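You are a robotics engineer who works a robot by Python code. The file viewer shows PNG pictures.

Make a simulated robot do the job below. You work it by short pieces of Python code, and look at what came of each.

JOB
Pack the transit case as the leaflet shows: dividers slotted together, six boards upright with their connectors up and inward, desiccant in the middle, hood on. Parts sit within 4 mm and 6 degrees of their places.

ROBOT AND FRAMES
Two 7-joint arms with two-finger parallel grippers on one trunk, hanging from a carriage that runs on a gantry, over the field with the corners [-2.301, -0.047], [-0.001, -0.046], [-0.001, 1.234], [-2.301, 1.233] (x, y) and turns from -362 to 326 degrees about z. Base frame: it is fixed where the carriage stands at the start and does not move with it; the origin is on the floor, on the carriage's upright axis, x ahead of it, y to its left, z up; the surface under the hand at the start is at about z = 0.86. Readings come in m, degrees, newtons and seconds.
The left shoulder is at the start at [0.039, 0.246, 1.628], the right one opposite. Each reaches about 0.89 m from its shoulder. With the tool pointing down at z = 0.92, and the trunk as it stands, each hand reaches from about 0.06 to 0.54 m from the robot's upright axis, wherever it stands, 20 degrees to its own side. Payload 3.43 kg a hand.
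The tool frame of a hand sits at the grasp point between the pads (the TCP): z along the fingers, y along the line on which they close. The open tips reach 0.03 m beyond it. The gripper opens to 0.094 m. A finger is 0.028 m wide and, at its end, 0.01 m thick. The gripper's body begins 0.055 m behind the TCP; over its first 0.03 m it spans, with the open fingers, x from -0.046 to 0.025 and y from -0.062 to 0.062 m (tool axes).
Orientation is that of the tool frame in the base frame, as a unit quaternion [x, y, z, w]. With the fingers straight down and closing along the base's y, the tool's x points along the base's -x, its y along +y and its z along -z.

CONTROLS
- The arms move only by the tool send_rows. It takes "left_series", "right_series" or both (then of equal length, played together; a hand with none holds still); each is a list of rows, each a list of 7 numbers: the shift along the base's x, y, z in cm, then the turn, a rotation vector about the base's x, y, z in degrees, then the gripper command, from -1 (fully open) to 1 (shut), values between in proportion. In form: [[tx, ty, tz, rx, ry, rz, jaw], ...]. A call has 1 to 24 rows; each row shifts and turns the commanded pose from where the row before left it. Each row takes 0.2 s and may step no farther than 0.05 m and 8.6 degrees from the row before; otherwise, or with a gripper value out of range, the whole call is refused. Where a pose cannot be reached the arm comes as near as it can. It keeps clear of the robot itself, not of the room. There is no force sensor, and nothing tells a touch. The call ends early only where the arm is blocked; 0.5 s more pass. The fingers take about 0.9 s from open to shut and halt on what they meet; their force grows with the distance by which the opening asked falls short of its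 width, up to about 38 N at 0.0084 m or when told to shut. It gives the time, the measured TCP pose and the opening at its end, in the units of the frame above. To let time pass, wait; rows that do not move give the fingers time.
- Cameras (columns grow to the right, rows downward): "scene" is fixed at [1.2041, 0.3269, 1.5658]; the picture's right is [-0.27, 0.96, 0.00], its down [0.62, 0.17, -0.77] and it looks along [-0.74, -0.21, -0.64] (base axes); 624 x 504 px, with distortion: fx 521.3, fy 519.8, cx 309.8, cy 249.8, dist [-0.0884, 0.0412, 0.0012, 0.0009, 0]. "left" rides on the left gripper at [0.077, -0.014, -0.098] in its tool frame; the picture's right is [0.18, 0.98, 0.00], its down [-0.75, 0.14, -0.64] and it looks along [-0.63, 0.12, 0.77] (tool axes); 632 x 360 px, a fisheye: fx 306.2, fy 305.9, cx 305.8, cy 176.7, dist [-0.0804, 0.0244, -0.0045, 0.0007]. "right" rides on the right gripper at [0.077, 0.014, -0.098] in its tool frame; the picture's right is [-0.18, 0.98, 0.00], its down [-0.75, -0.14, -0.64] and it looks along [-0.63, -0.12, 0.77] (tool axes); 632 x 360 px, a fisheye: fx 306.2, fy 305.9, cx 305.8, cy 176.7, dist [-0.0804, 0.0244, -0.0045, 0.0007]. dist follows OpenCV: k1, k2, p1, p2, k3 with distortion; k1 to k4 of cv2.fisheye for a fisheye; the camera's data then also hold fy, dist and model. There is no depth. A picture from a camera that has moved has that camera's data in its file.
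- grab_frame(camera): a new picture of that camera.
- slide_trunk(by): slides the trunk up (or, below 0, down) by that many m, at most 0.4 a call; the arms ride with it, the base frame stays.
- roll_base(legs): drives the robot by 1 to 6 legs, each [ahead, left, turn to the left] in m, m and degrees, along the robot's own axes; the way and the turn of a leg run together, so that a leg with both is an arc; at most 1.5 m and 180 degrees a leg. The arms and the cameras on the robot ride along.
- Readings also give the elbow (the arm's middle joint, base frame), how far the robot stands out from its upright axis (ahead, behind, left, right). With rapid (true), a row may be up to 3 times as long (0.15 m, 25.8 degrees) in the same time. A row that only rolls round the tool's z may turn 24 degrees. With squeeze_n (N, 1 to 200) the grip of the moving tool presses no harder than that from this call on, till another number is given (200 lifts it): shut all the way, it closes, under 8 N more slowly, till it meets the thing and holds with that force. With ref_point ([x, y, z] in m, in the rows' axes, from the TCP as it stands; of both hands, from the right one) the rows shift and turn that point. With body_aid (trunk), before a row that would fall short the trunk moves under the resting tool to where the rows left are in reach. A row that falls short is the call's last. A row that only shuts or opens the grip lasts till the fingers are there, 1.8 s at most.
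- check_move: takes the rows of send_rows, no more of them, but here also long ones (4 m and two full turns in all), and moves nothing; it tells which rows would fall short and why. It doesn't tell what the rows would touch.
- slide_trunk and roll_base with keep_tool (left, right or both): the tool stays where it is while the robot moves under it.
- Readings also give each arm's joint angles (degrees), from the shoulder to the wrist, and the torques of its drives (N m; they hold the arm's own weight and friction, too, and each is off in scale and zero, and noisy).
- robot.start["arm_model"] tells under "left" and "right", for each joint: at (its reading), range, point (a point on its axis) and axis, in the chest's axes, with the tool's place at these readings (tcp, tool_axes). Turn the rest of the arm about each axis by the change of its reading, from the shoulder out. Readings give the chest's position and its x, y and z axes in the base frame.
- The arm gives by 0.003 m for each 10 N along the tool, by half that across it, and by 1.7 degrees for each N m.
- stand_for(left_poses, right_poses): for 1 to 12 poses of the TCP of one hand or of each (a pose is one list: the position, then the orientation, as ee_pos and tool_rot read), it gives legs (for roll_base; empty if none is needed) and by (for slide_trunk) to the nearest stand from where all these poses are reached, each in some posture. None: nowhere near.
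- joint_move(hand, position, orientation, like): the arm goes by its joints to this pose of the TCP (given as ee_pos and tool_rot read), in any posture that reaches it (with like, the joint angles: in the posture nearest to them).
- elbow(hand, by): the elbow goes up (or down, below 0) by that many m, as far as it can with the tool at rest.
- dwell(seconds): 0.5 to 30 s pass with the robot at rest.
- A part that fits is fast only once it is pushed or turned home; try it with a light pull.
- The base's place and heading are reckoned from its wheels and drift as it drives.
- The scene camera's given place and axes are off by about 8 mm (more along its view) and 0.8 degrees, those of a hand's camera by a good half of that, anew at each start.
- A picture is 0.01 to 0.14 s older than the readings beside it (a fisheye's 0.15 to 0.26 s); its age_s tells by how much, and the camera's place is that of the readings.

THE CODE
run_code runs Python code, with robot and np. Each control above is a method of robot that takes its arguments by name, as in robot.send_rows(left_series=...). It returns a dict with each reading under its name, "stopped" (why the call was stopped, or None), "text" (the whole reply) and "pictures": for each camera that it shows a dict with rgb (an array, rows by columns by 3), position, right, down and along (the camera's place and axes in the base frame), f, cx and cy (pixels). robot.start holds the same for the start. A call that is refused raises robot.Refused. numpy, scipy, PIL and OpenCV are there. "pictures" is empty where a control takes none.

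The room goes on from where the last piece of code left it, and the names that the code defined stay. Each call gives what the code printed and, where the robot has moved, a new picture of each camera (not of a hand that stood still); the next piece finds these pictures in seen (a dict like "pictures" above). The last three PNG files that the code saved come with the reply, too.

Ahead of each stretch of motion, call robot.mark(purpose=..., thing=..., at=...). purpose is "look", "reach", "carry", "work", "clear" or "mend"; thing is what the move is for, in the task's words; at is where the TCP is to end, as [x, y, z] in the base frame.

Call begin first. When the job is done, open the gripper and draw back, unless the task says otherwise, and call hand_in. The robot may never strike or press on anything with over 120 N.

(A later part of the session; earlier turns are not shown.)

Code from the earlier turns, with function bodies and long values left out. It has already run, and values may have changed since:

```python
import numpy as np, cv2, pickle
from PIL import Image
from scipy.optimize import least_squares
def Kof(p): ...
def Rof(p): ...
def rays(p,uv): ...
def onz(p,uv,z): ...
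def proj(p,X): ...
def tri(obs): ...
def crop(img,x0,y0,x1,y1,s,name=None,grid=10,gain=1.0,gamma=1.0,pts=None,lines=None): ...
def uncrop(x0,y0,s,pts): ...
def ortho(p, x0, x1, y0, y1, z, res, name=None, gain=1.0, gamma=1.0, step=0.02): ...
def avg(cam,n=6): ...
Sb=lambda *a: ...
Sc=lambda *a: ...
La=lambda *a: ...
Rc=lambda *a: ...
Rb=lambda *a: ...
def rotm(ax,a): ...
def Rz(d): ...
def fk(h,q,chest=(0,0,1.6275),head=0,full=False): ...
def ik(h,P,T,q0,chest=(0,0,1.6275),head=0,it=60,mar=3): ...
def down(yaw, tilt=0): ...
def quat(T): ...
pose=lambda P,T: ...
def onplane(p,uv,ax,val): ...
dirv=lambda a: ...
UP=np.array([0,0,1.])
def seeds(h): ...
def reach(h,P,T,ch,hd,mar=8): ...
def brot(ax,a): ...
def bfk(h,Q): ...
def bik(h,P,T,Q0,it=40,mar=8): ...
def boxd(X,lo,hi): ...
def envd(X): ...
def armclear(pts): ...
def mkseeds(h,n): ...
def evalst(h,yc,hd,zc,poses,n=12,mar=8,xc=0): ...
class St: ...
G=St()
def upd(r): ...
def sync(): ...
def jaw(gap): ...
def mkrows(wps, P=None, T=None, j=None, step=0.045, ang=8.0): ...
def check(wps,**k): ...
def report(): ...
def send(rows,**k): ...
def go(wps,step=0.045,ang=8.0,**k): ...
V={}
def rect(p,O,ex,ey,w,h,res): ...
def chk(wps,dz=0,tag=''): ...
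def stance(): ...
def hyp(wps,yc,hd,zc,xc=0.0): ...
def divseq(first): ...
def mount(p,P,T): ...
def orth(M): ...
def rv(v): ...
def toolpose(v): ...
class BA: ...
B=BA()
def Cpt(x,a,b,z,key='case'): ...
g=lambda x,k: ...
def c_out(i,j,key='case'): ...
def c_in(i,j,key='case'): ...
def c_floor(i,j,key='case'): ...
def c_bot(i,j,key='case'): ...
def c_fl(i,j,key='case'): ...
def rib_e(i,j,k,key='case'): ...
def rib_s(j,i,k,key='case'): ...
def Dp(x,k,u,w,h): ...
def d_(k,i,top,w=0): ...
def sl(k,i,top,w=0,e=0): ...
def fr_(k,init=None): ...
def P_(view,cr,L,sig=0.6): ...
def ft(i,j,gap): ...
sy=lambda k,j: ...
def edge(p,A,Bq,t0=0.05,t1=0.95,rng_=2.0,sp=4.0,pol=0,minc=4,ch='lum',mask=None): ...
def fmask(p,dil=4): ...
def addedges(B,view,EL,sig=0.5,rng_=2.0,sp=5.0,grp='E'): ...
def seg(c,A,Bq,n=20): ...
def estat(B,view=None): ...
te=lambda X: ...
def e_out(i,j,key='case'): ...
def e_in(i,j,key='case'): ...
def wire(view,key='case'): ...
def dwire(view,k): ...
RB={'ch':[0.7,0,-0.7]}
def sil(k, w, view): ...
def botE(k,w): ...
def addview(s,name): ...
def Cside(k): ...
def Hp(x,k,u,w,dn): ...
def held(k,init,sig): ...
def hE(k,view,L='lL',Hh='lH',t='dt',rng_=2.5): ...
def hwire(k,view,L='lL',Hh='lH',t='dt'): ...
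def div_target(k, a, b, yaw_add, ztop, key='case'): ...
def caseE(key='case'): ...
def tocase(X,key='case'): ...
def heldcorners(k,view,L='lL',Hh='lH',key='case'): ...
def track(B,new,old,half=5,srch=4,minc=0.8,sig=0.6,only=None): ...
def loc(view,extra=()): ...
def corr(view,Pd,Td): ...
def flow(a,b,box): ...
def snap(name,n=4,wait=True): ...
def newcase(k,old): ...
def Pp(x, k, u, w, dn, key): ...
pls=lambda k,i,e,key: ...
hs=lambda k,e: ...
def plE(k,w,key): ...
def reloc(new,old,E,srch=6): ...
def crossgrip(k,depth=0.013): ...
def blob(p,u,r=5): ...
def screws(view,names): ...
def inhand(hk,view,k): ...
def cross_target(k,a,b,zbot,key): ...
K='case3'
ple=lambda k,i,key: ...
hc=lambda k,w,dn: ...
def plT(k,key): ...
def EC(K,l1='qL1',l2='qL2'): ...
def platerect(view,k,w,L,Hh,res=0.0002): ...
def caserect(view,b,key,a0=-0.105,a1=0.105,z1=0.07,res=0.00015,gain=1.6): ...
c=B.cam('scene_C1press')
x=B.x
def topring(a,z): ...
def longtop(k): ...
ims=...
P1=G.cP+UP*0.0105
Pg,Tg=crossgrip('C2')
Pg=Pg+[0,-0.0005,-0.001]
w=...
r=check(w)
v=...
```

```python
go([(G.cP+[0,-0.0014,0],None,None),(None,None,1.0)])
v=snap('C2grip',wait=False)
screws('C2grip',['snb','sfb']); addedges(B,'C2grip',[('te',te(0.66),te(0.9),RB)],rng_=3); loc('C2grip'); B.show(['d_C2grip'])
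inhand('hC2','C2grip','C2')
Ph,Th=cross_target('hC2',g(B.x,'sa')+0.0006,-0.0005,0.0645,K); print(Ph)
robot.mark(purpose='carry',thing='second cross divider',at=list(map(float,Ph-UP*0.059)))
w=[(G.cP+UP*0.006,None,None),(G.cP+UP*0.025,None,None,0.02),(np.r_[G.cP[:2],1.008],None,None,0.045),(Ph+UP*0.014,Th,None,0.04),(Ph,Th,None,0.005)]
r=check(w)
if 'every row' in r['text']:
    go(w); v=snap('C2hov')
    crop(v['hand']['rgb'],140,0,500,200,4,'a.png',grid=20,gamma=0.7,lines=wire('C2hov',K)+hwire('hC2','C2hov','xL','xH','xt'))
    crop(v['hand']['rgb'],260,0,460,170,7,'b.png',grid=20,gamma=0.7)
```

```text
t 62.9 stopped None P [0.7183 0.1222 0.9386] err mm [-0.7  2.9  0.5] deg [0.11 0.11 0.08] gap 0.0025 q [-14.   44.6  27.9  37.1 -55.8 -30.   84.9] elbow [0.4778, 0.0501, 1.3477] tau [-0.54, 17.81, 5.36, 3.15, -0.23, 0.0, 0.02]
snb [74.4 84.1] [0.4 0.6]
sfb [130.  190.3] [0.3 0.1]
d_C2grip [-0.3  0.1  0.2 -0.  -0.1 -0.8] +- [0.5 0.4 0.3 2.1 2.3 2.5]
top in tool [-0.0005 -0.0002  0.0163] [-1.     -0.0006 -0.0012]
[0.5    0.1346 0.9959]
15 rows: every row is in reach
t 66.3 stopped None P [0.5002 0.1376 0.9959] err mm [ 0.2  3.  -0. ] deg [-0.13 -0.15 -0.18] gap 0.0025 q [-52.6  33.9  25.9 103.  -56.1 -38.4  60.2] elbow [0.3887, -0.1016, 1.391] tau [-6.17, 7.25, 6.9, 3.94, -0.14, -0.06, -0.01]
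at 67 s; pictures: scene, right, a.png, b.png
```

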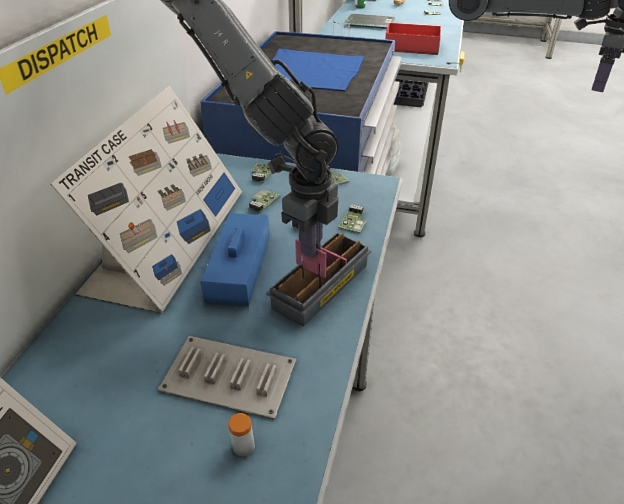

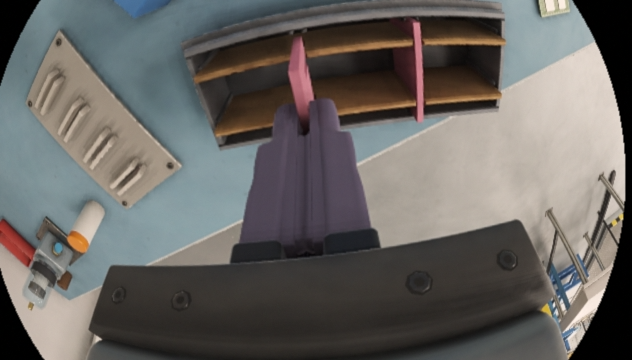

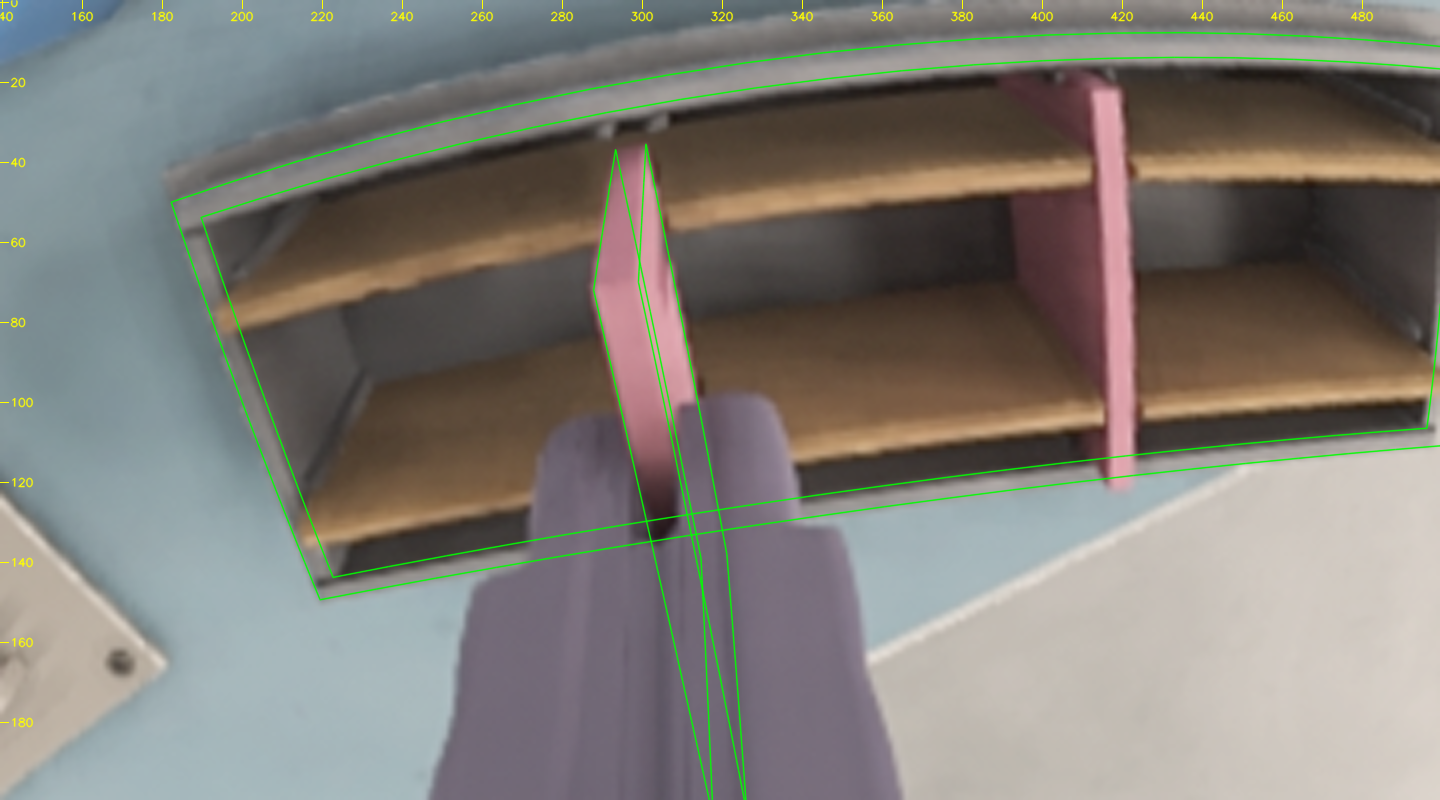

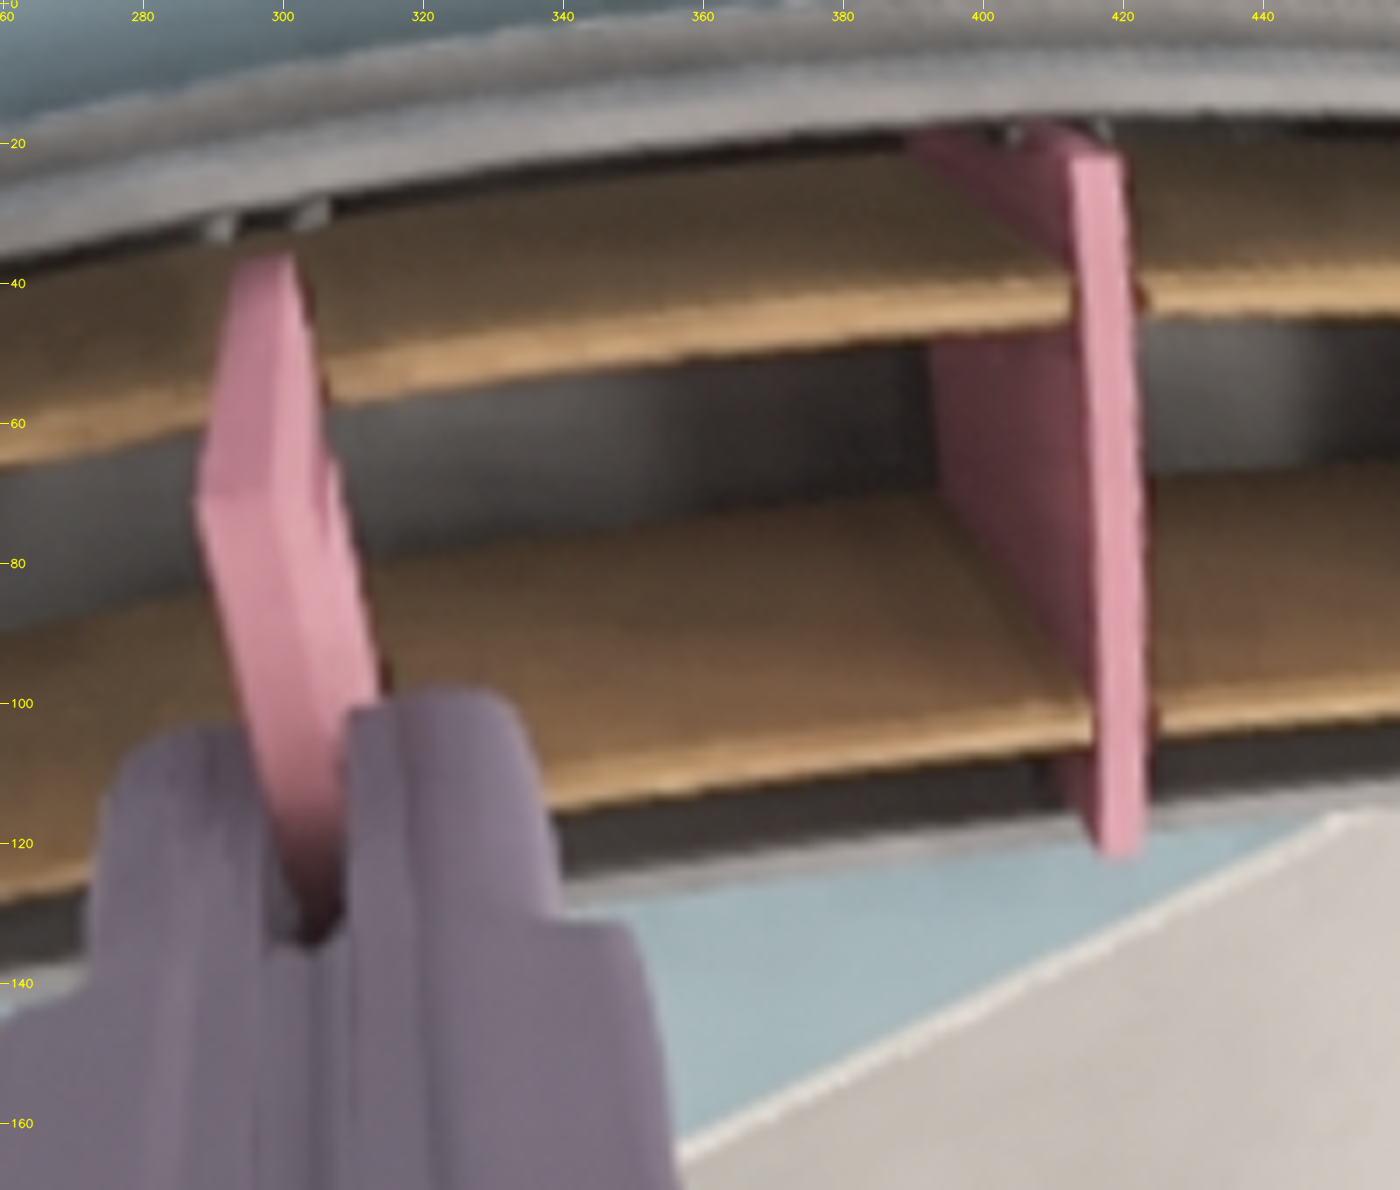

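```python
B.obs=[o for o in B.obs if o[0] not in('C1hov2','C1in','C1press','C1home')]
newcase('case4','case3'); K='case4'
for k,o in (('rL1','qL1'),('rL2','qL2')): B.add(k,B.x[o].copy(),[0.0007,0.0005,0.001,0.004,0.01])
B.add('pC1',[-0.034,0,0.061],[0.001,0.001,0.003])
pc=lambda k,i,j,key:(lambda x:Cpt(x,x[k][0]+i*g(x,'xt')/2,x[k][1]+j*g(x,'xL'),x[k][2],key))
P_('C2hov',(140,0,4),[(c_out(1,1,K),(321,599)),(c_out(1,-1,K),(171,208)),(c_fl(1,-1,K),(163,175)),(ple('rL1',1,K),(214,326)),(ple('rL2',1,K),(299,542))],0.7)
P_('C2hov',(260,0,7),[(rib_s(-1,1,1,K),(219,229)),(rib_s(-1,1,-1,K),(314,214)),(rib_s(-1,-1,1,K),(1015,131)),(rib_s(-1,-1,-1,K),(1104,129)),(pc('pC1',1,-1,K),(1072,157)),(pc('pC1',-1,-1,K),(1122,154)),(pc('pC1',1,1,K),(1101,857)),(pc('pC1',-1,1,K),(1141,854)),
   (pls('rL1',-1,1,K),(1069,301)),(pls('rL1',-1,-1,K),(1147,299)),(pls('rL2',-1,1,K),(1094,721)),(pls('rL2',-1,-1,K),(1159,716))],0.5)
P_('tool',(260,0,7),[(hc('hC2',-1,0),(194,505)),(hc('hC2',1,0),(274,492)),(hc('hC2',-1,1),(235,260)),(hc('hC2',1,1),(292,253))],0.6)
screws('C2hov',['snf','sff','snb','sfb'])
B.solve(keys=['d_C2hov',K,'rL1','rL2','hC2','pC1'],obs=[o for o in B.obs if o[0] in('C2hov','tool')],verbose=False)
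EC2=EC(K,'rL1','rL2')
for i in range(2):
    addedges(B,'C2hov',EC2); hE('hC2','C2hov','xL','xH','xt'); B.solve(it=2,verbose=i==1)
B.show(['mount','zT','case3',K,'cH','cW','cL','ct','xL','xH','sa','hC2','rL1','rL2','pC1','d_C2hov'])
print(heldcorners('hC2','C2hov','xL','xH',key=K))
```

```text
snf [168.7 165. ] [0.9 0.4]
sff [123.  203.1] [ 1.  -0.2]
snb [57.  40.9] [1.2 0.9]
sfb [ 28.3 103.2] [1.1 0. ]
rms 0.43684121311377117 n 3647
  out L1pre (433, 234) [287.9  58.1] [2.2 0.2]
  out L2home (254, 745) [223.1 185.9] [-0.4  2.2]
  out C1hov (178, 992) [225.  141.3] [ 1.3 -0.8]
mount [-7.6 -3.4 10.6 -2.9 -2.8 -2. ] +- [0.3 0.2 0.8 0.9 1.1 1.4]
zT [859.4] +- [0.9]
case3 [ 468.3  149.  -394.1] +- [0.6 0.4 2.1]
case4 [ 469.1  148.8 -394.5] +- [0.5 0.4 2.1]
cH [51.6] +- [0.4]
cW [38.6] +- [0.1]
cL [104.7] +- [0.3]
ct [4.] +- [0.1]
xL [33.3] +- [0.1]
xH [56.4] +- [0.3]
sa [34.] +- [0.1]
hC2 [-0.4 -0.  16.3 -1.3 -1.6 -2.9] +- [0.3 0.2 0.4 2.5 3.2 3.8]
rL1 [  0.6 -19.9  61.3  -1.5   0. ] +- [ 0.3  0.2  0.6  2.1 10. ]
rL2 [ 0.1 20.1 61.3 -1.2 -1.4] +- [0.3 0.3 0.6 2.1 4.4]
pC1 [-33.2   0.3  62.6] +- [0.3 0.4 0.9]
d_C2hov [ 0.1 -0.9  0.8  0.8  1.2 -0.4] +- [0.5 0.5 0.3 1.9 1.5 1.6]
[[ 33.5541 -32.7217  65.3834]
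 [ 33.5802  33.8128  65.4168]
 [ 33.5928 -32.75   121.7828]
 [ 33.619   33.7844 121.8162]]
at 67 s; pictures: none, as the robot has not moved
```

```python
ca=np.degrees(B.x[K][2]); ua=dirv(ca); ub=dirv(ca+90)
P1=G.cP+ua*0.0007-ub*0.0004
go([(P1-UP*0.0025,None,None),(P1-UP*0.0105,None,None,0.004)]); v=snap('C2hov2')
reloc('C2hov2','C2hov',EC2); hcn=heldcorners('hC2','C2hov2','xL','xH',key=K); print(hcn)
```

```text
t 67.6 stopped None P [0.5014 0.1361 0.9858] err mm [0.9 2.1 0.4] deg [ 0.06 -0.03 -0.28] gap 0.0025 q [-51.5  33.7  24.5 101.  -54.3 -38.2  58.3] elbow [0.3855, -0.1018, 1.388] tau [-6.66, 7.91, 6.68, 4.1, -0.16, -0.08, 0.0]
tracked 21 [-0.24  0.14  0.95]
d_C2hov2 [-0.1 -0.6  0.6  1.   2.  -0.5] +- [0.2 0.1 0.1 1.4 1.2 0.8]
[[ 34.1204 -32.9964  54.8763]
 [ 34.186   33.5381  54.8853]
 [ 34.1686 -33.0041 111.2757]
 [ 34.2341  33.5304 111.2847]]
at 68 s; pictures: scene, right
```

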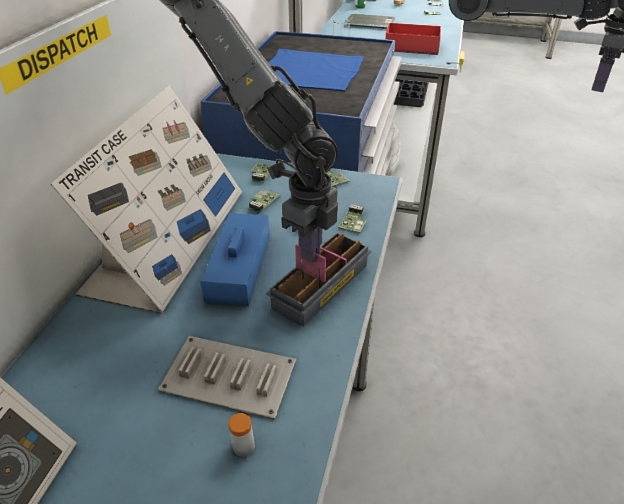

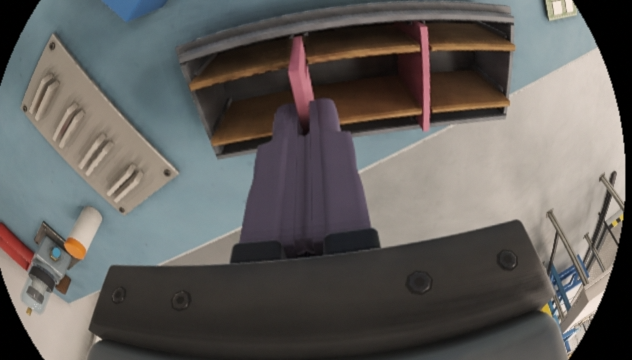

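```python
P1=G.cP+ua*0.0001-ub*0.0001
go([(P1-UP*0.012,None,None,0.004)])
if G.P[2]-G.cP[2]<0.003: go([(P1-UP*0.028,None,None,0.0054)])
if G.P[2]-G.cP[2]<0.003: go([(P1-UP*0.044,None,None,0.008),(P1-UP*0.052,None,None,0.004)])
v=snap('C2home')
reloc('C2home','C2hov',EC2); print(heldcorners('hC2','C2home','xL','xH',key=K))
crop(v['hand']['rgb'],220,20,500,200,5,'b.png',grid=20,gamma=0.7)
```

```text
t 69.3 stopped None P [0.5004 0.1355 0.9736] err mm [-0.2  1.6  0.2] deg [ 0.03 -0.19 -0.18] gap 0.0025 q [-50.3  33.4  23.   98.8 -52.3 -38.   56.3] elbow [0.3832, -0.0985, 1.3829] tau [-6.34, 7.41, 6.27, 3.42, -0.08, -0.05, -0.1]
t 70.2 stopped None P [0.5004 0.1363 0.9587] err mm [-0.2  2.4  1.3] deg [ 0.03 -0.19 -0.18] gap 0.0025 q [-48.6  33.1  20.8  95.8 -49.6 -37.7  53.7] elbow [0.3832, -0.0878, 1.3726] tau [-6.42, 8.1, 6.46, 3.42, -0.16, -0.07, -0.03]
t 71.1 stopped None P [0.501  0.1363 0.9372] err mm [0.4 2.4 3.8] deg [-0.03 -0.09 -0.18] gap 0.0025 q [-46.   32.7  18.1  91.3 -46.5 -36.8  50.5] elbow [0.3829, -0.0817, 1.3655] tau [-5.8, 7.85, 4.8, 1.68, 0.34, 0.01, -0.09]
tracked 17 [-0.13  0.29  0.94]
d_C2home [-0.1 -0.7  1.2  0.1  2.4 -0.1] +- [0.1 0.1 0.1 1.2 1.  0.7]
[[ 34.8578 -32.9121   5.6496]
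 [ 34.8788  33.6223   5.5822]
 [ 35.0128 -32.8551  62.0487]
 [ 35.0338  33.6793  61.9814]]
at 72 s; pictures: scene, right, b.png
```

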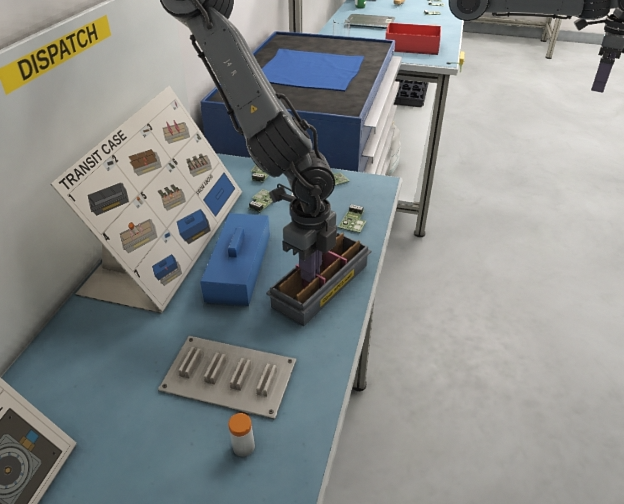

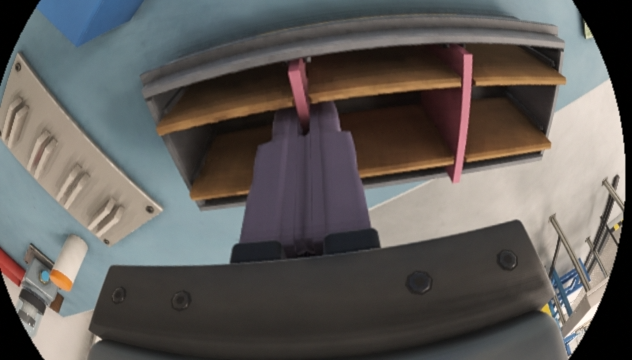

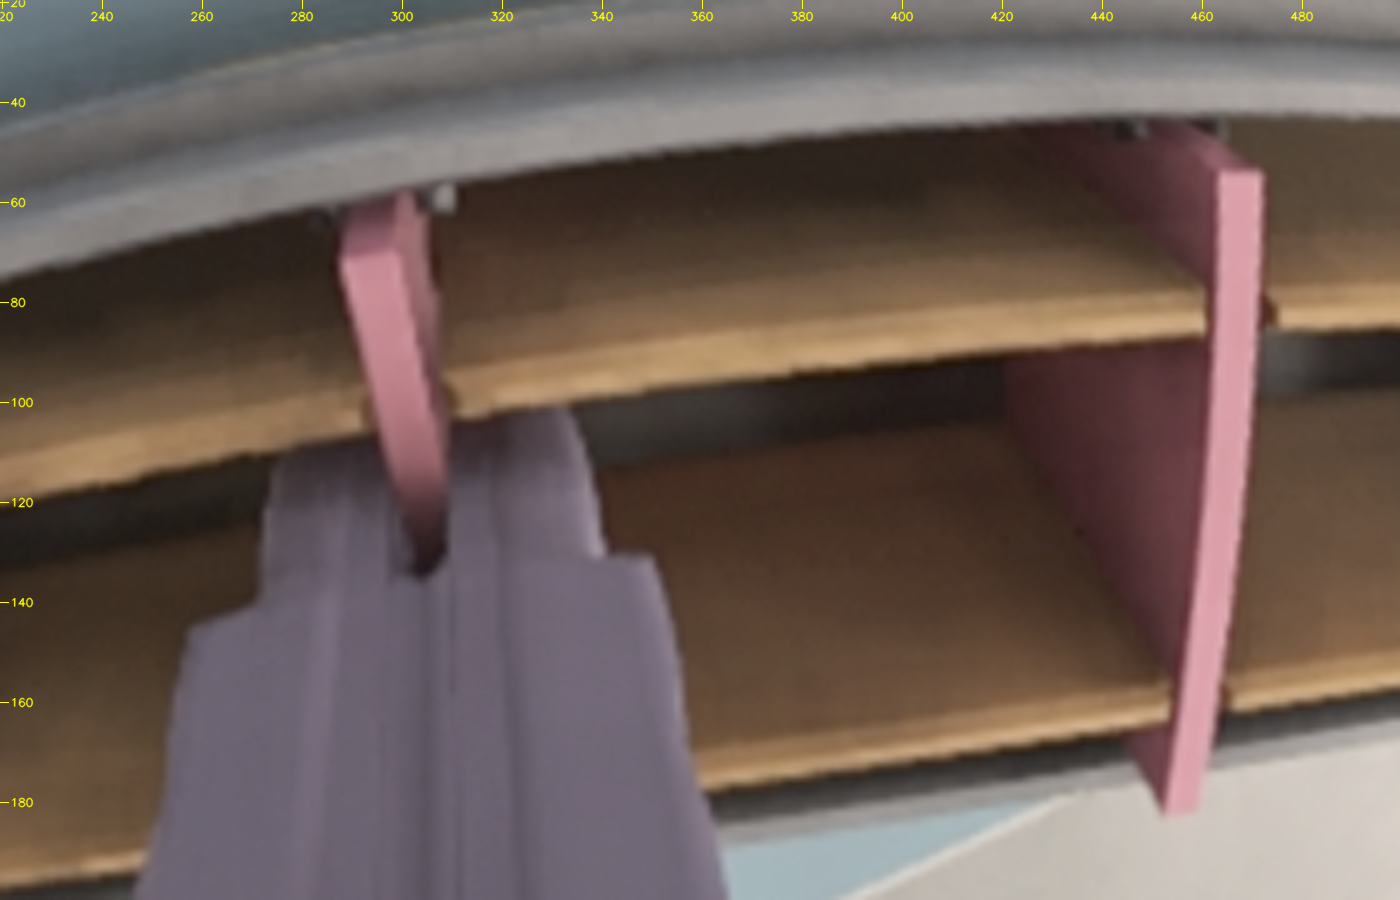

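```python
robot.mark(purpose='clear',thing='second cross divider',at=list(map(float,G.P+UP*0.04)))
P1=G.cP+UP*0.003
go([(P1,None,None),(None,None,jaw(0.014))])
def capcontour(c,X,R=40):
    u=proj(c,X)[0]; x0,y0=int(max(u[0]-R,0)),int(max(u[1]-R,0)); im=c['rgb'][y0:y0+2*R,x0:x0+2*R].astype(np.float32)
    f=cv2.resize(im[...,0]-im[...,2],None,fx=6,fy=6,interpolation=cv2.INTER_CUBIC); hi=np.percentile(f[f>0.6*f.max()],50)
    m=(f>0.5*hi+0.5*np.median(f)).astype(np.uint8); n,lab=cv2.connectedComponents(m); k=lab[int((u[1]-y0)*6),int((u[0]-x0)*6)]
    ct=max(cv2.findContours((lab==k).astype(np.uint8),cv2.RETR_EXTERNAL,cv2.CHAIN_APPROX_NONE)[0],key=len)[:,0]
    return (ct+.5)/6-.5+[x0,y0]
th=np.linspace(0,2*np.pi,72,endpoint=False); D24=np.c_[np.cos(th[::3]),np.sin(th[::3])]
def capres(p,c,ct):
    X=np.vstack([np.c_[p[0]+p[3]*np.cos(th),p[1]+p[3]*np.sin(th),np.full(72,z)] for z in (p[2],p[2]-p[4])])
    return (proj(c,X)@D24.T).max(0)-(ct@D24.T).max(0)
dv=[(B.cam(n),None) for n in ('look1','look3','L1up','C1hov','C2hov','C2home','scene')]; dv=[(c,capcontour(c,B.x['des'])) for c,_ in dv]
sol=least_squares(lambda p:np.concatenate([capres(p,c,ct) for c,ct in dv]),[*B.x['des'],0.015,0.01],loss='soft_l1',x_scale=0.001); DES=sol.x; print(DES,[np.round(capres(DES,c,ct).std(),2) for c,ct in dv])
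Pd_=np.array([DES[0],DES[1],DES[2]+0.0296-0.017]); Td_=down(ca+90)
c0,h0=stance()
print(hyp([(P1+UP*0.04,Td_),(Pd_+UP*0.15,Td_)],c0[1],h0,c0[2],c0[0]))
for dz in (0.10,0.12): print(dz,hyp([(P1+UP*(0.04-dz),Td_),(Pd_+UP*(0.15-dz),Td_),(Pd_,Td_)],c0[1],h0,c0[2]-dz,c0[0]))
```

```text
t 72.5 stopped None P [0.5015 0.137  0.9367] err mm [0.9 3.1 0.3] deg [-0.03 -0.09 -0.18] gap 0.014 q [-45.8  32.7  18.   91.2 -46.5 -36.8  50.4] elbow [0.3836, -0.0797, 1.3662] tau [-6.03, 8.43, 6.46, 3.37, -0.2, -0.01, -0.06]
[0.8342 0.1239 0.9253 0.015  0.0096] [np.float64(0.25), np.float64(0.36), np.float64(1.29), np.float64(0.3), np.float64(0.29), np.float64(0.44), np.float64(0.22)]
ok
0.1 ok
0.12 ok
at 73 s; pictures: scene, right
```

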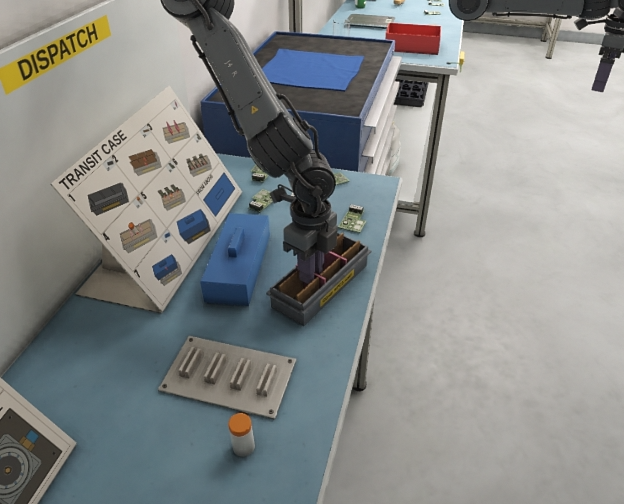

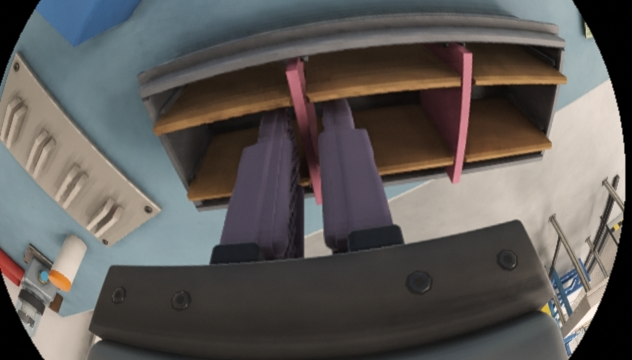

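```python
robot.mark(purpose='reach',thing='desiccant',at=list(map(float,Pd_)))
w=[(P1+UP*0.02,None,jaw(0.014)),(P1+UP*0.05+[0.015,0,0],None,jaw(0.05)),(Pd_+UP*0.14+[0,-0.001,0],Td_,None)]
r=check(w)
if 'every row' in r['text']:
    go(w); z0=G.r['chest position'][2]; Pb=G.P.copy()
    r1=robot.slide_trunk(by=-0.11); upd(r1); G.cP=G.cP+[0,0,-0.11]; print(r1['chest position'],z0); report()
    v=snap('Dpre')
    c=B.cam('Dpre'); ring=np.c_[DES[0]+DES[3]*np.cos(th),DES[1]+DES[3]*np.sin(th),np.full(72,DES[2])]
    crop(v['hand']['rgb'],180,0,440,200,4,'a.png',grid=20,lines=[proj(c,ring)])
```

```text
10 rows: every row is in reach
STOPPED t: 75.7
left_ee_pos: [-0.2298, 0.7113, 1.094]
left_tool_rot: [-0.606, 0.796, -0.001, 0.0]
left_finger_gap: 0.0941
left_joint angles: [7.1, 3.3, 12.5, 93.0, 8.9, -100.8, -21.6]
left_joint torques: [11.72, 2.58, 0.56, 8.39, -0.02, -0.12, -0.06]
left_elbow: [-0.2351, 0.3494, 1.2519]
right_ee_pos: [0.8258, 0.125, 1.0783]
right_tool_rot: [-0.554, 0.833, -0.001, 0.006]
right_finger_gap: 0.0498
right_joint angles: [6.4, 66.3, 0.2, 18.1, -68.7, -13.2, 24.2]
right_joint torques: [3.42, 23.1, 4.41, 1.05, -0.23, 0.02, 0.0]
right_elbow: [0.559, 0.1061, 1.4491]
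right joints allow a turn about the tool's z of: [350.0, -240.0]
trunk travel left (down, up): [-0.734, 0.047]
robot x, y, heading: [0.0012, 0.1717, 74.3]
stands out: [0.511, 0.094, 0.425, 0.862]
chest position: [-0.0003, 0.1702, 1.5813]
chest axes: [[0.2648, 0.9643, 0.0003], [-0.9643, 0.2648, -0.0003], [-0.0004, -0.0002, 1.0]]
stopped in row 10 (left hand): the arm was blocked (arm near the robot's body); the commanded pose is now the measured one
t 75.7 stopped stopped in row 10 (left hand): the arm was blocked (arm near the robot's body); the commanded pose is now the measured one P [0.8258 0.125  1.0783] err mm [-8.4  2.1  0.4] deg [ 0.29 -0.64 -0.14] gap 0.0498 q [  6.4  66.3   0.2  18.1 -68.7 -13.2  24.2] elbow [0.559, 0.1061, 1.4491] tau [3.42, 23.1, 4.41, 1.05, -0.23, 0.02, 0.0]
[-0.0003, 0.1721, 1.4711] 1.5813
t 77.6 stopped None P [0.825  0.1252 0.9687] err mm [-9.2  2.3  0.8] deg [ 0.29 -0.64 -0.24] gap 0.0498 q [  6.3  66.3   0.9  18.1 -68.9 -13.7  23.9] elbow [0.5581, 0.1069, 1.3407] tau [3.02, 22.34, 3.68, 0.89, -0.09, -0.02, -0.03]
at 78 s; pictures: scene, right, left, a.png
```

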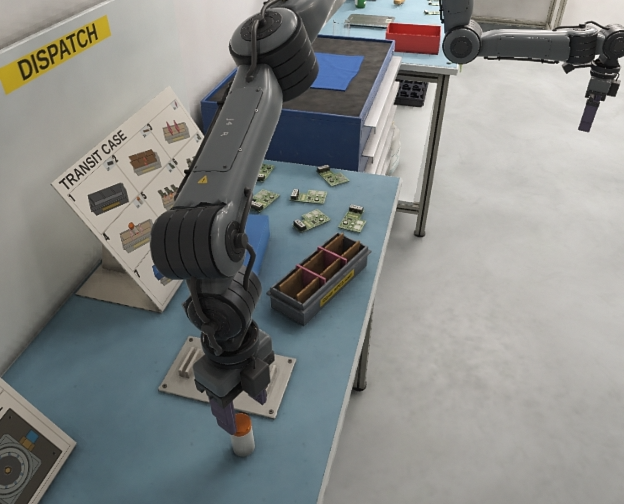

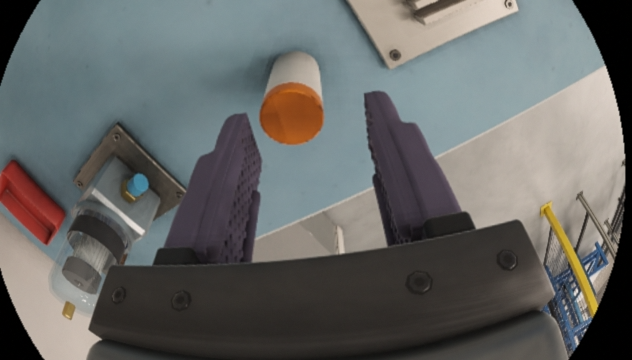

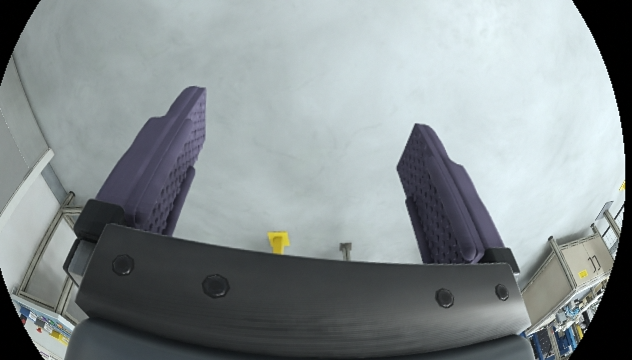

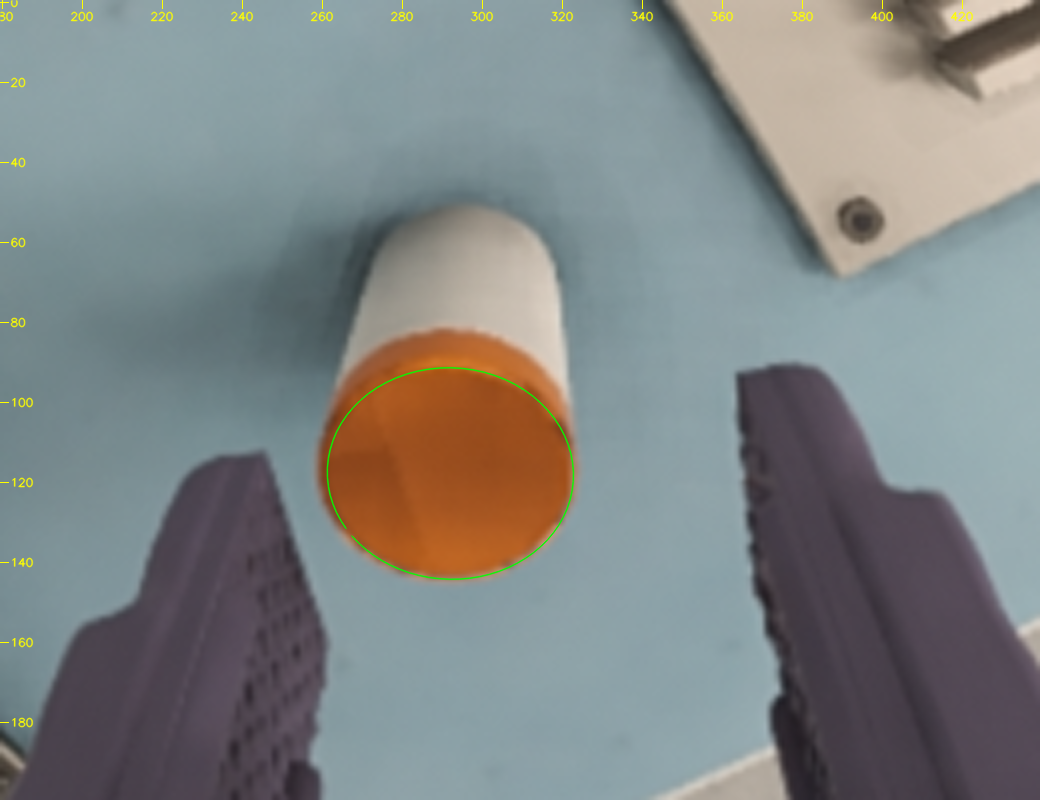

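```python
sync(); c0,h0=stance()
c=B.cam('Dpre'); screws('Dpre',['sff']); addedges(B,'Dpre',[('te1',te(0.3),te(0.7),RB),('te2',te(0.8),te(0.95),RB)],rng_=3); loc('Dpre'); B.show(['d_Dpre'])
c=B.cam('Dpre'); dv.append((c,capcontour(c,DES[:3],50))); dv=[d for i,d in enumerate(dv) if i!=2]
sol=least_squares(lambda p:np.concatenate([capres(p,c,ct) for c,ct in dv]),DES,loss='soft_l1',x_scale=0.001); DES=sol.x; print(DES,[np.round(capres(DES,c,ct).std(),2) for c,ct in dv])
Pd_=np.array([DES[0],DES[1],DES[2]+0.0296-0.017])
for dz in (0,0.03,0.05,0.07): print(dz,hyp([(G.P-[0,0,0],Td_),(np.r_[Pd_[:2],G.P[2]-0.005],Td_),(Pd_+[0.004,0,-0.004],Td_)],c0[1],h0,c0[2]-dz,c0[0]))
```

```text
sff [394.6  54.8] [-0.3 -0.1]
d_Dpre [-0.1  0.2  0.1  0.2 -0.5  1.9] +- [0.4 0.5 0.6 2.3 2.2 2.3]
[0.8341 0.1237 0.9251 0.0154 0.0096] [np.float64(0.33), np.float64(0.36), np.float64(0.37), np.float64(0.37), np.float64(0.38), np.float64(0.16), np.float64(0.26)]
0 ok
0.03 ok
0.05 ok
0.07 ok
at 78 s; pictures: scene
```

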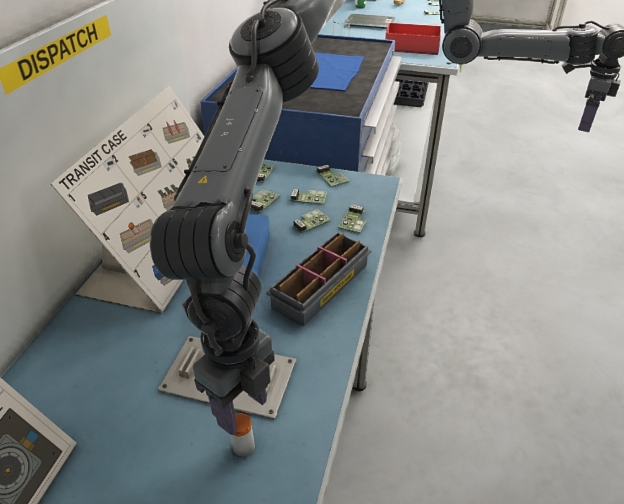

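```python
ok=go([(np.r_[Pd_[0],Pd_[1]-0.0005,G.cP[2]],Td_,None,0.003)])
if ok and np.linalg.norm((G.P-Pd_)[:2])<0.003:
    dz=Pd_[2]-G.P[2]; r1=robot.slide_trunk(by=float(dz)); upd(r1); G.cP=G.cP+[0,0,dz]; report()
    v=snap('Dpre2',wait=False); c=B.cam('Dpre2'); ring=np.c_[DES[0]+DES[3]*np.cos(th),DES[1]+DES[3]*np.sin(th),np.full(72,DES[2])]
    crop(v['hand']['rgb'],180,0,440,200,4,'a.png',grid=20,lines=[proj(c,ring)])
    Pt,Tt=B.tool('Dpre2'); print(Tt.T@(DES[:3]-Pt))
```

```text
t 80.0 stopped None P [0.8355 0.1231 0.9689] err mm [ 1.4 -0.1  0.6] deg [ 0.1  -0.35  0.43] gap 0.0498 q [ 16.2  64.2  23.3   2.8 -60.1 -38.   -2.6] elbow [0.5641, 0.1237, 1.3483] tau [2.58, 22.37, 1.98, 3.58, -0.09, 0.05, -0.02]
t 81.1 stopped None P [0.8359 0.1226 0.9392] err mm [ 1.8 -0.6  2.1] deg [ 0.1  -0.35  0.27] gap 0.0498 q [ 16.4  64.3  23.    2.9 -60.4 -37.9  -2.3] elbow [0.5625, 0.1273, 1.3175] tau [2.89, 22.1, 2.25, 3.42, -0.04, 0.03, -0.06]
[-0.0003  0.0021  0.0137]
at 81 s; pictures: scene, right, left, a.png
```

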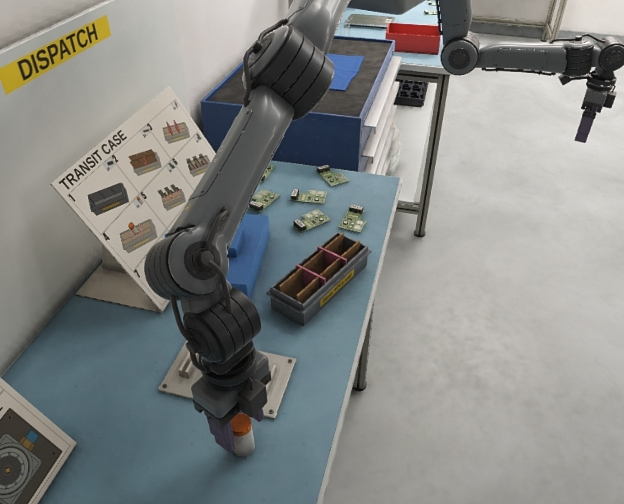

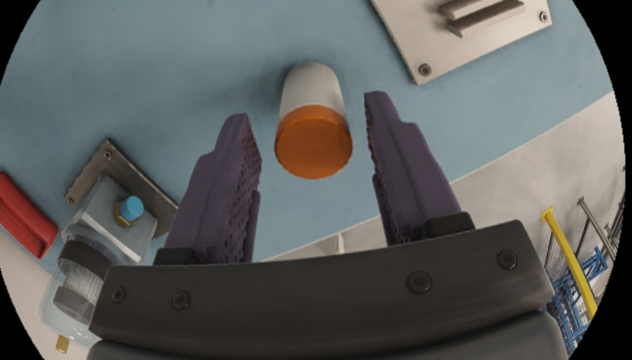

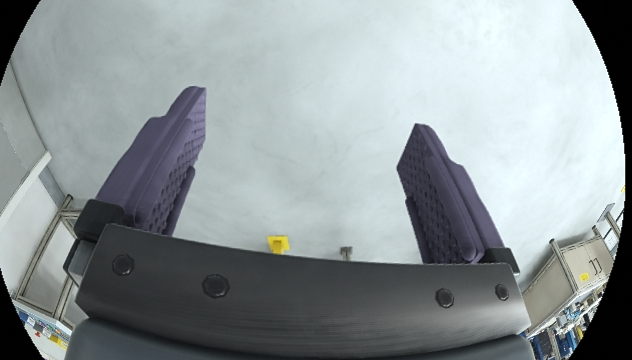

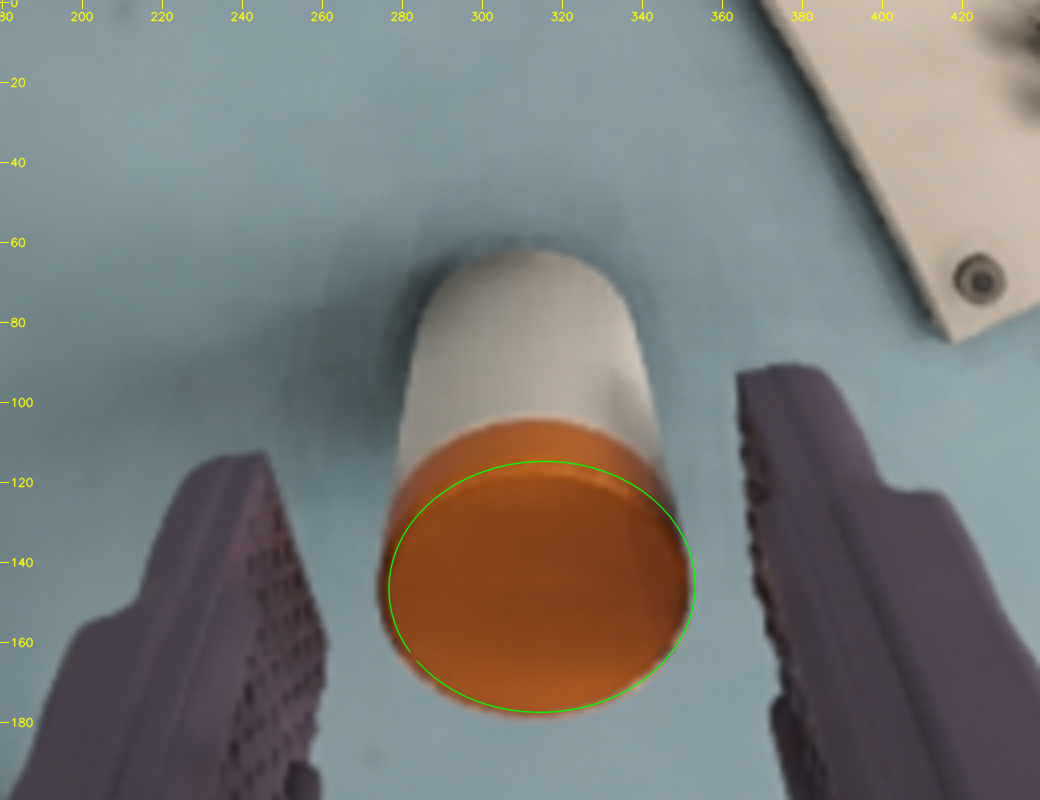

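```python
go([(None,None,1.0)],squeeze_n=20)
v=snap('Dgrip',wait=False)
def capinhand(view):
    c=B.handcam(np.zeros(3),np.eye(3),base=V[view]['hand']); return c
hD=np.array([-0.0003,0,0.0137])
Tq=down(ca+90); Pq=Cpt(B.x,0,0,0,K); Pq[2]=g(B.x,'zT')+0.066+(DES[2]-g(B.x,'zT'))+hD[2]; print(Pq,G.gap)
robot.mark(purpose='carry',thing='desiccant',at=list(map(float,Pq-UP*0.061)))
r1=robot.slide_trunk(by=0.135); upd(r1); G.cP=G.cP+[0,0,0.135]; report(); print(r1['chest position'])
w=[(G.cP+[-0.012,0,0],None,None,0.006),(G.cP+[-0.05,0.002,-0.005],None,None,0.02),(Pq+UP*0.014+[0,-0.0015,0],Tq,None,0.04),(Pq+[0,-0.0015,0],Tq,None,0.005)]
r=check(w)
if 'every row' in r['text']:
    go(w); v=snap('Dhov')
    crop(v['hand']['rgb'],140,0,500,200,4,'a.png',grid=20,gamma=0.7,lines=wire('Dhov',K))
```

```text
t 82.4 stopped None P [0.8356 0.1224 0.9388] err mm [ 1.5 -0.8  1.7] deg [ 0.03 -0.25  0.18] gap 0.0313 q [ 16.3  64.3  22.6   3.  -60.5 -37.6  -1.9] elbow [0.5625, 0.1273, 1.3175] tau [3.37, 22.28, 2.24, 3.56, -0.15, -0.05, 0.04]
[0.4691 0.1488 1.0048] 0.0313
t 84.6 stopped None P [0.8339 0.1224 1.0729] err mm [-0.2 -0.8  0.8] deg [ 0.03 -0.25  0.18] gap 0.0307 q [ 16.5  64.3  22.1   2.9 -60.6 -37.2  -1.7] elbow [0.5648, 0.1277, 1.4516] tau [3.7, 23.04, 1.86, 3.64, -0.23, -0.04, 0.12]
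[-0.0007, 0.1704, 1.5745]
15 rows: every row is in reach
t 88.2 stopped None P [0.4686 0.1464 1.0072] err mm [-0.5 -0.9  2.4] deg [-0.22  0.13  0.18] gap 0.0307 q [-52.8  29.6  27.  109.5 -60.1 -43.5  62.6] elbow [0.3621, -0.1099, 1.3778] tau [-7.16, 6.71, 6.48, 3.93, -0.11, 0.14, -0.05]
at 89 s; pictures: scene, right, left, a.png
```

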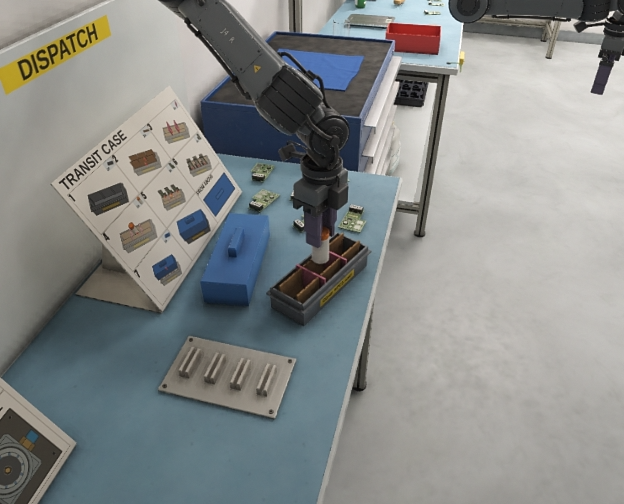

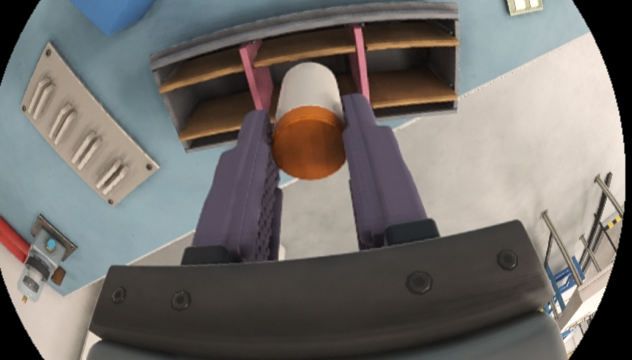

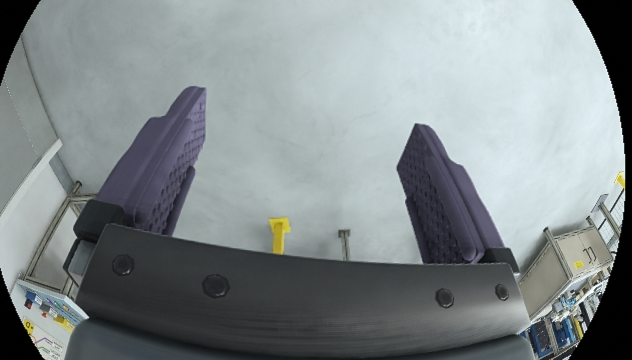

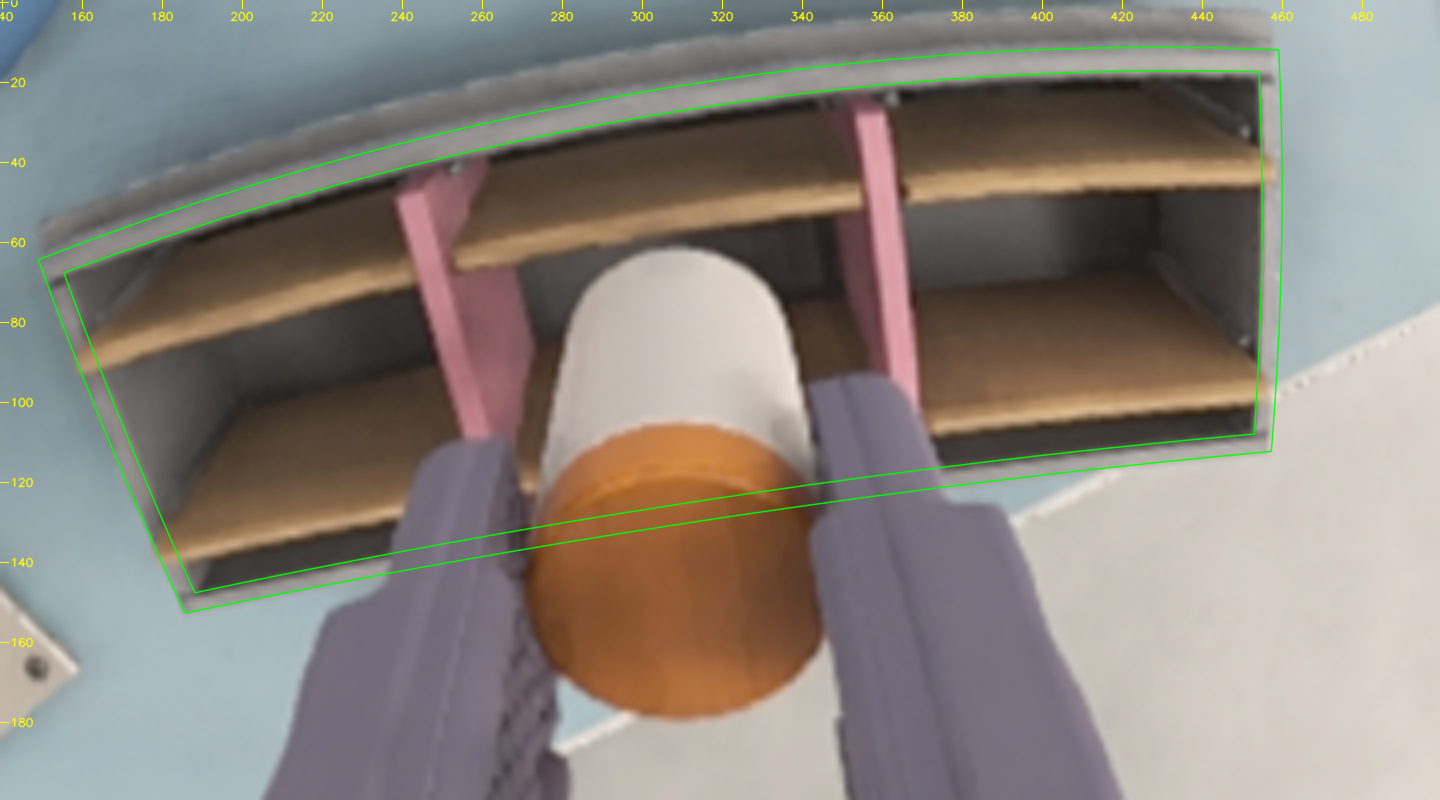

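```python
reloc('Dhov','C2hov',EC2)
def desin(view):
    Pt,Tt=B.tool(view); L=DES[2]-g(B.x,'zT'); return tocase(Pt+Tt@hD,K)*1000,tocase(Pt+Tt@(hD+[0,0,L]),K)*1000
t_,b_=desin('Dhov'); print(t_,b_)
m=(t_+b_)/2000; P1=G.cP-ua*m[0]-ub*m[1]; dz=b_[2]/1000-0.005
go([(P1-UP*0.003,None,None),(P1-UP*0.015,None,None,0.006),(P1-UP*(dz-0.008),None,None,0.012),(P1-UP*(dz+0.0015),None,None,0.004)])
v=snap('Dhome'); reloc('Dhome','C2hov',EC2); print(desin('Dhome'))
crop(v['hand']['rgb'],140,0,500,220,4,'a.png',grid=20,gamma=0.7)
```

```text
tracked 16 [-0.19  0.53  0.94]
d_Dhov [-0.5 -0.5  0.8 -0.8  0.6  1.3] +- [0.2 0.2 0.2 1.3 1.3 0.8]
[  0.5797  -2.5884 134.7398] [ 0.5082 -2.9364 69.0172]
t 90.8 stopped None P [0.4722 0.1492 0.9427] err mm [ 2.5 -0.8  3.4] deg [-0.32  0.06  0.18] gap 0.0307 q [-46.5  28.7  18.8  97.2 -47.8 -42.5  50.9] elbow [0.3616, -0.0856, 1.3532] tau [-5.6, 7.07, 4.86, 2.44, 0.21, 0.23, -0.03]
tracked 10 [-2.1   0.78  0.95]
d_Dhome [-1.2  0.1  0.6 -1.8  1.5  1.7] +- [0.1 0.1 0.1 1.1 1.1 0.8]
(array([ 1.1431,  1.632 , 69.4888]), array([1.1894, 1.2053, 3.7667]))
at 91 s; pictures: scene, right, a.png
```

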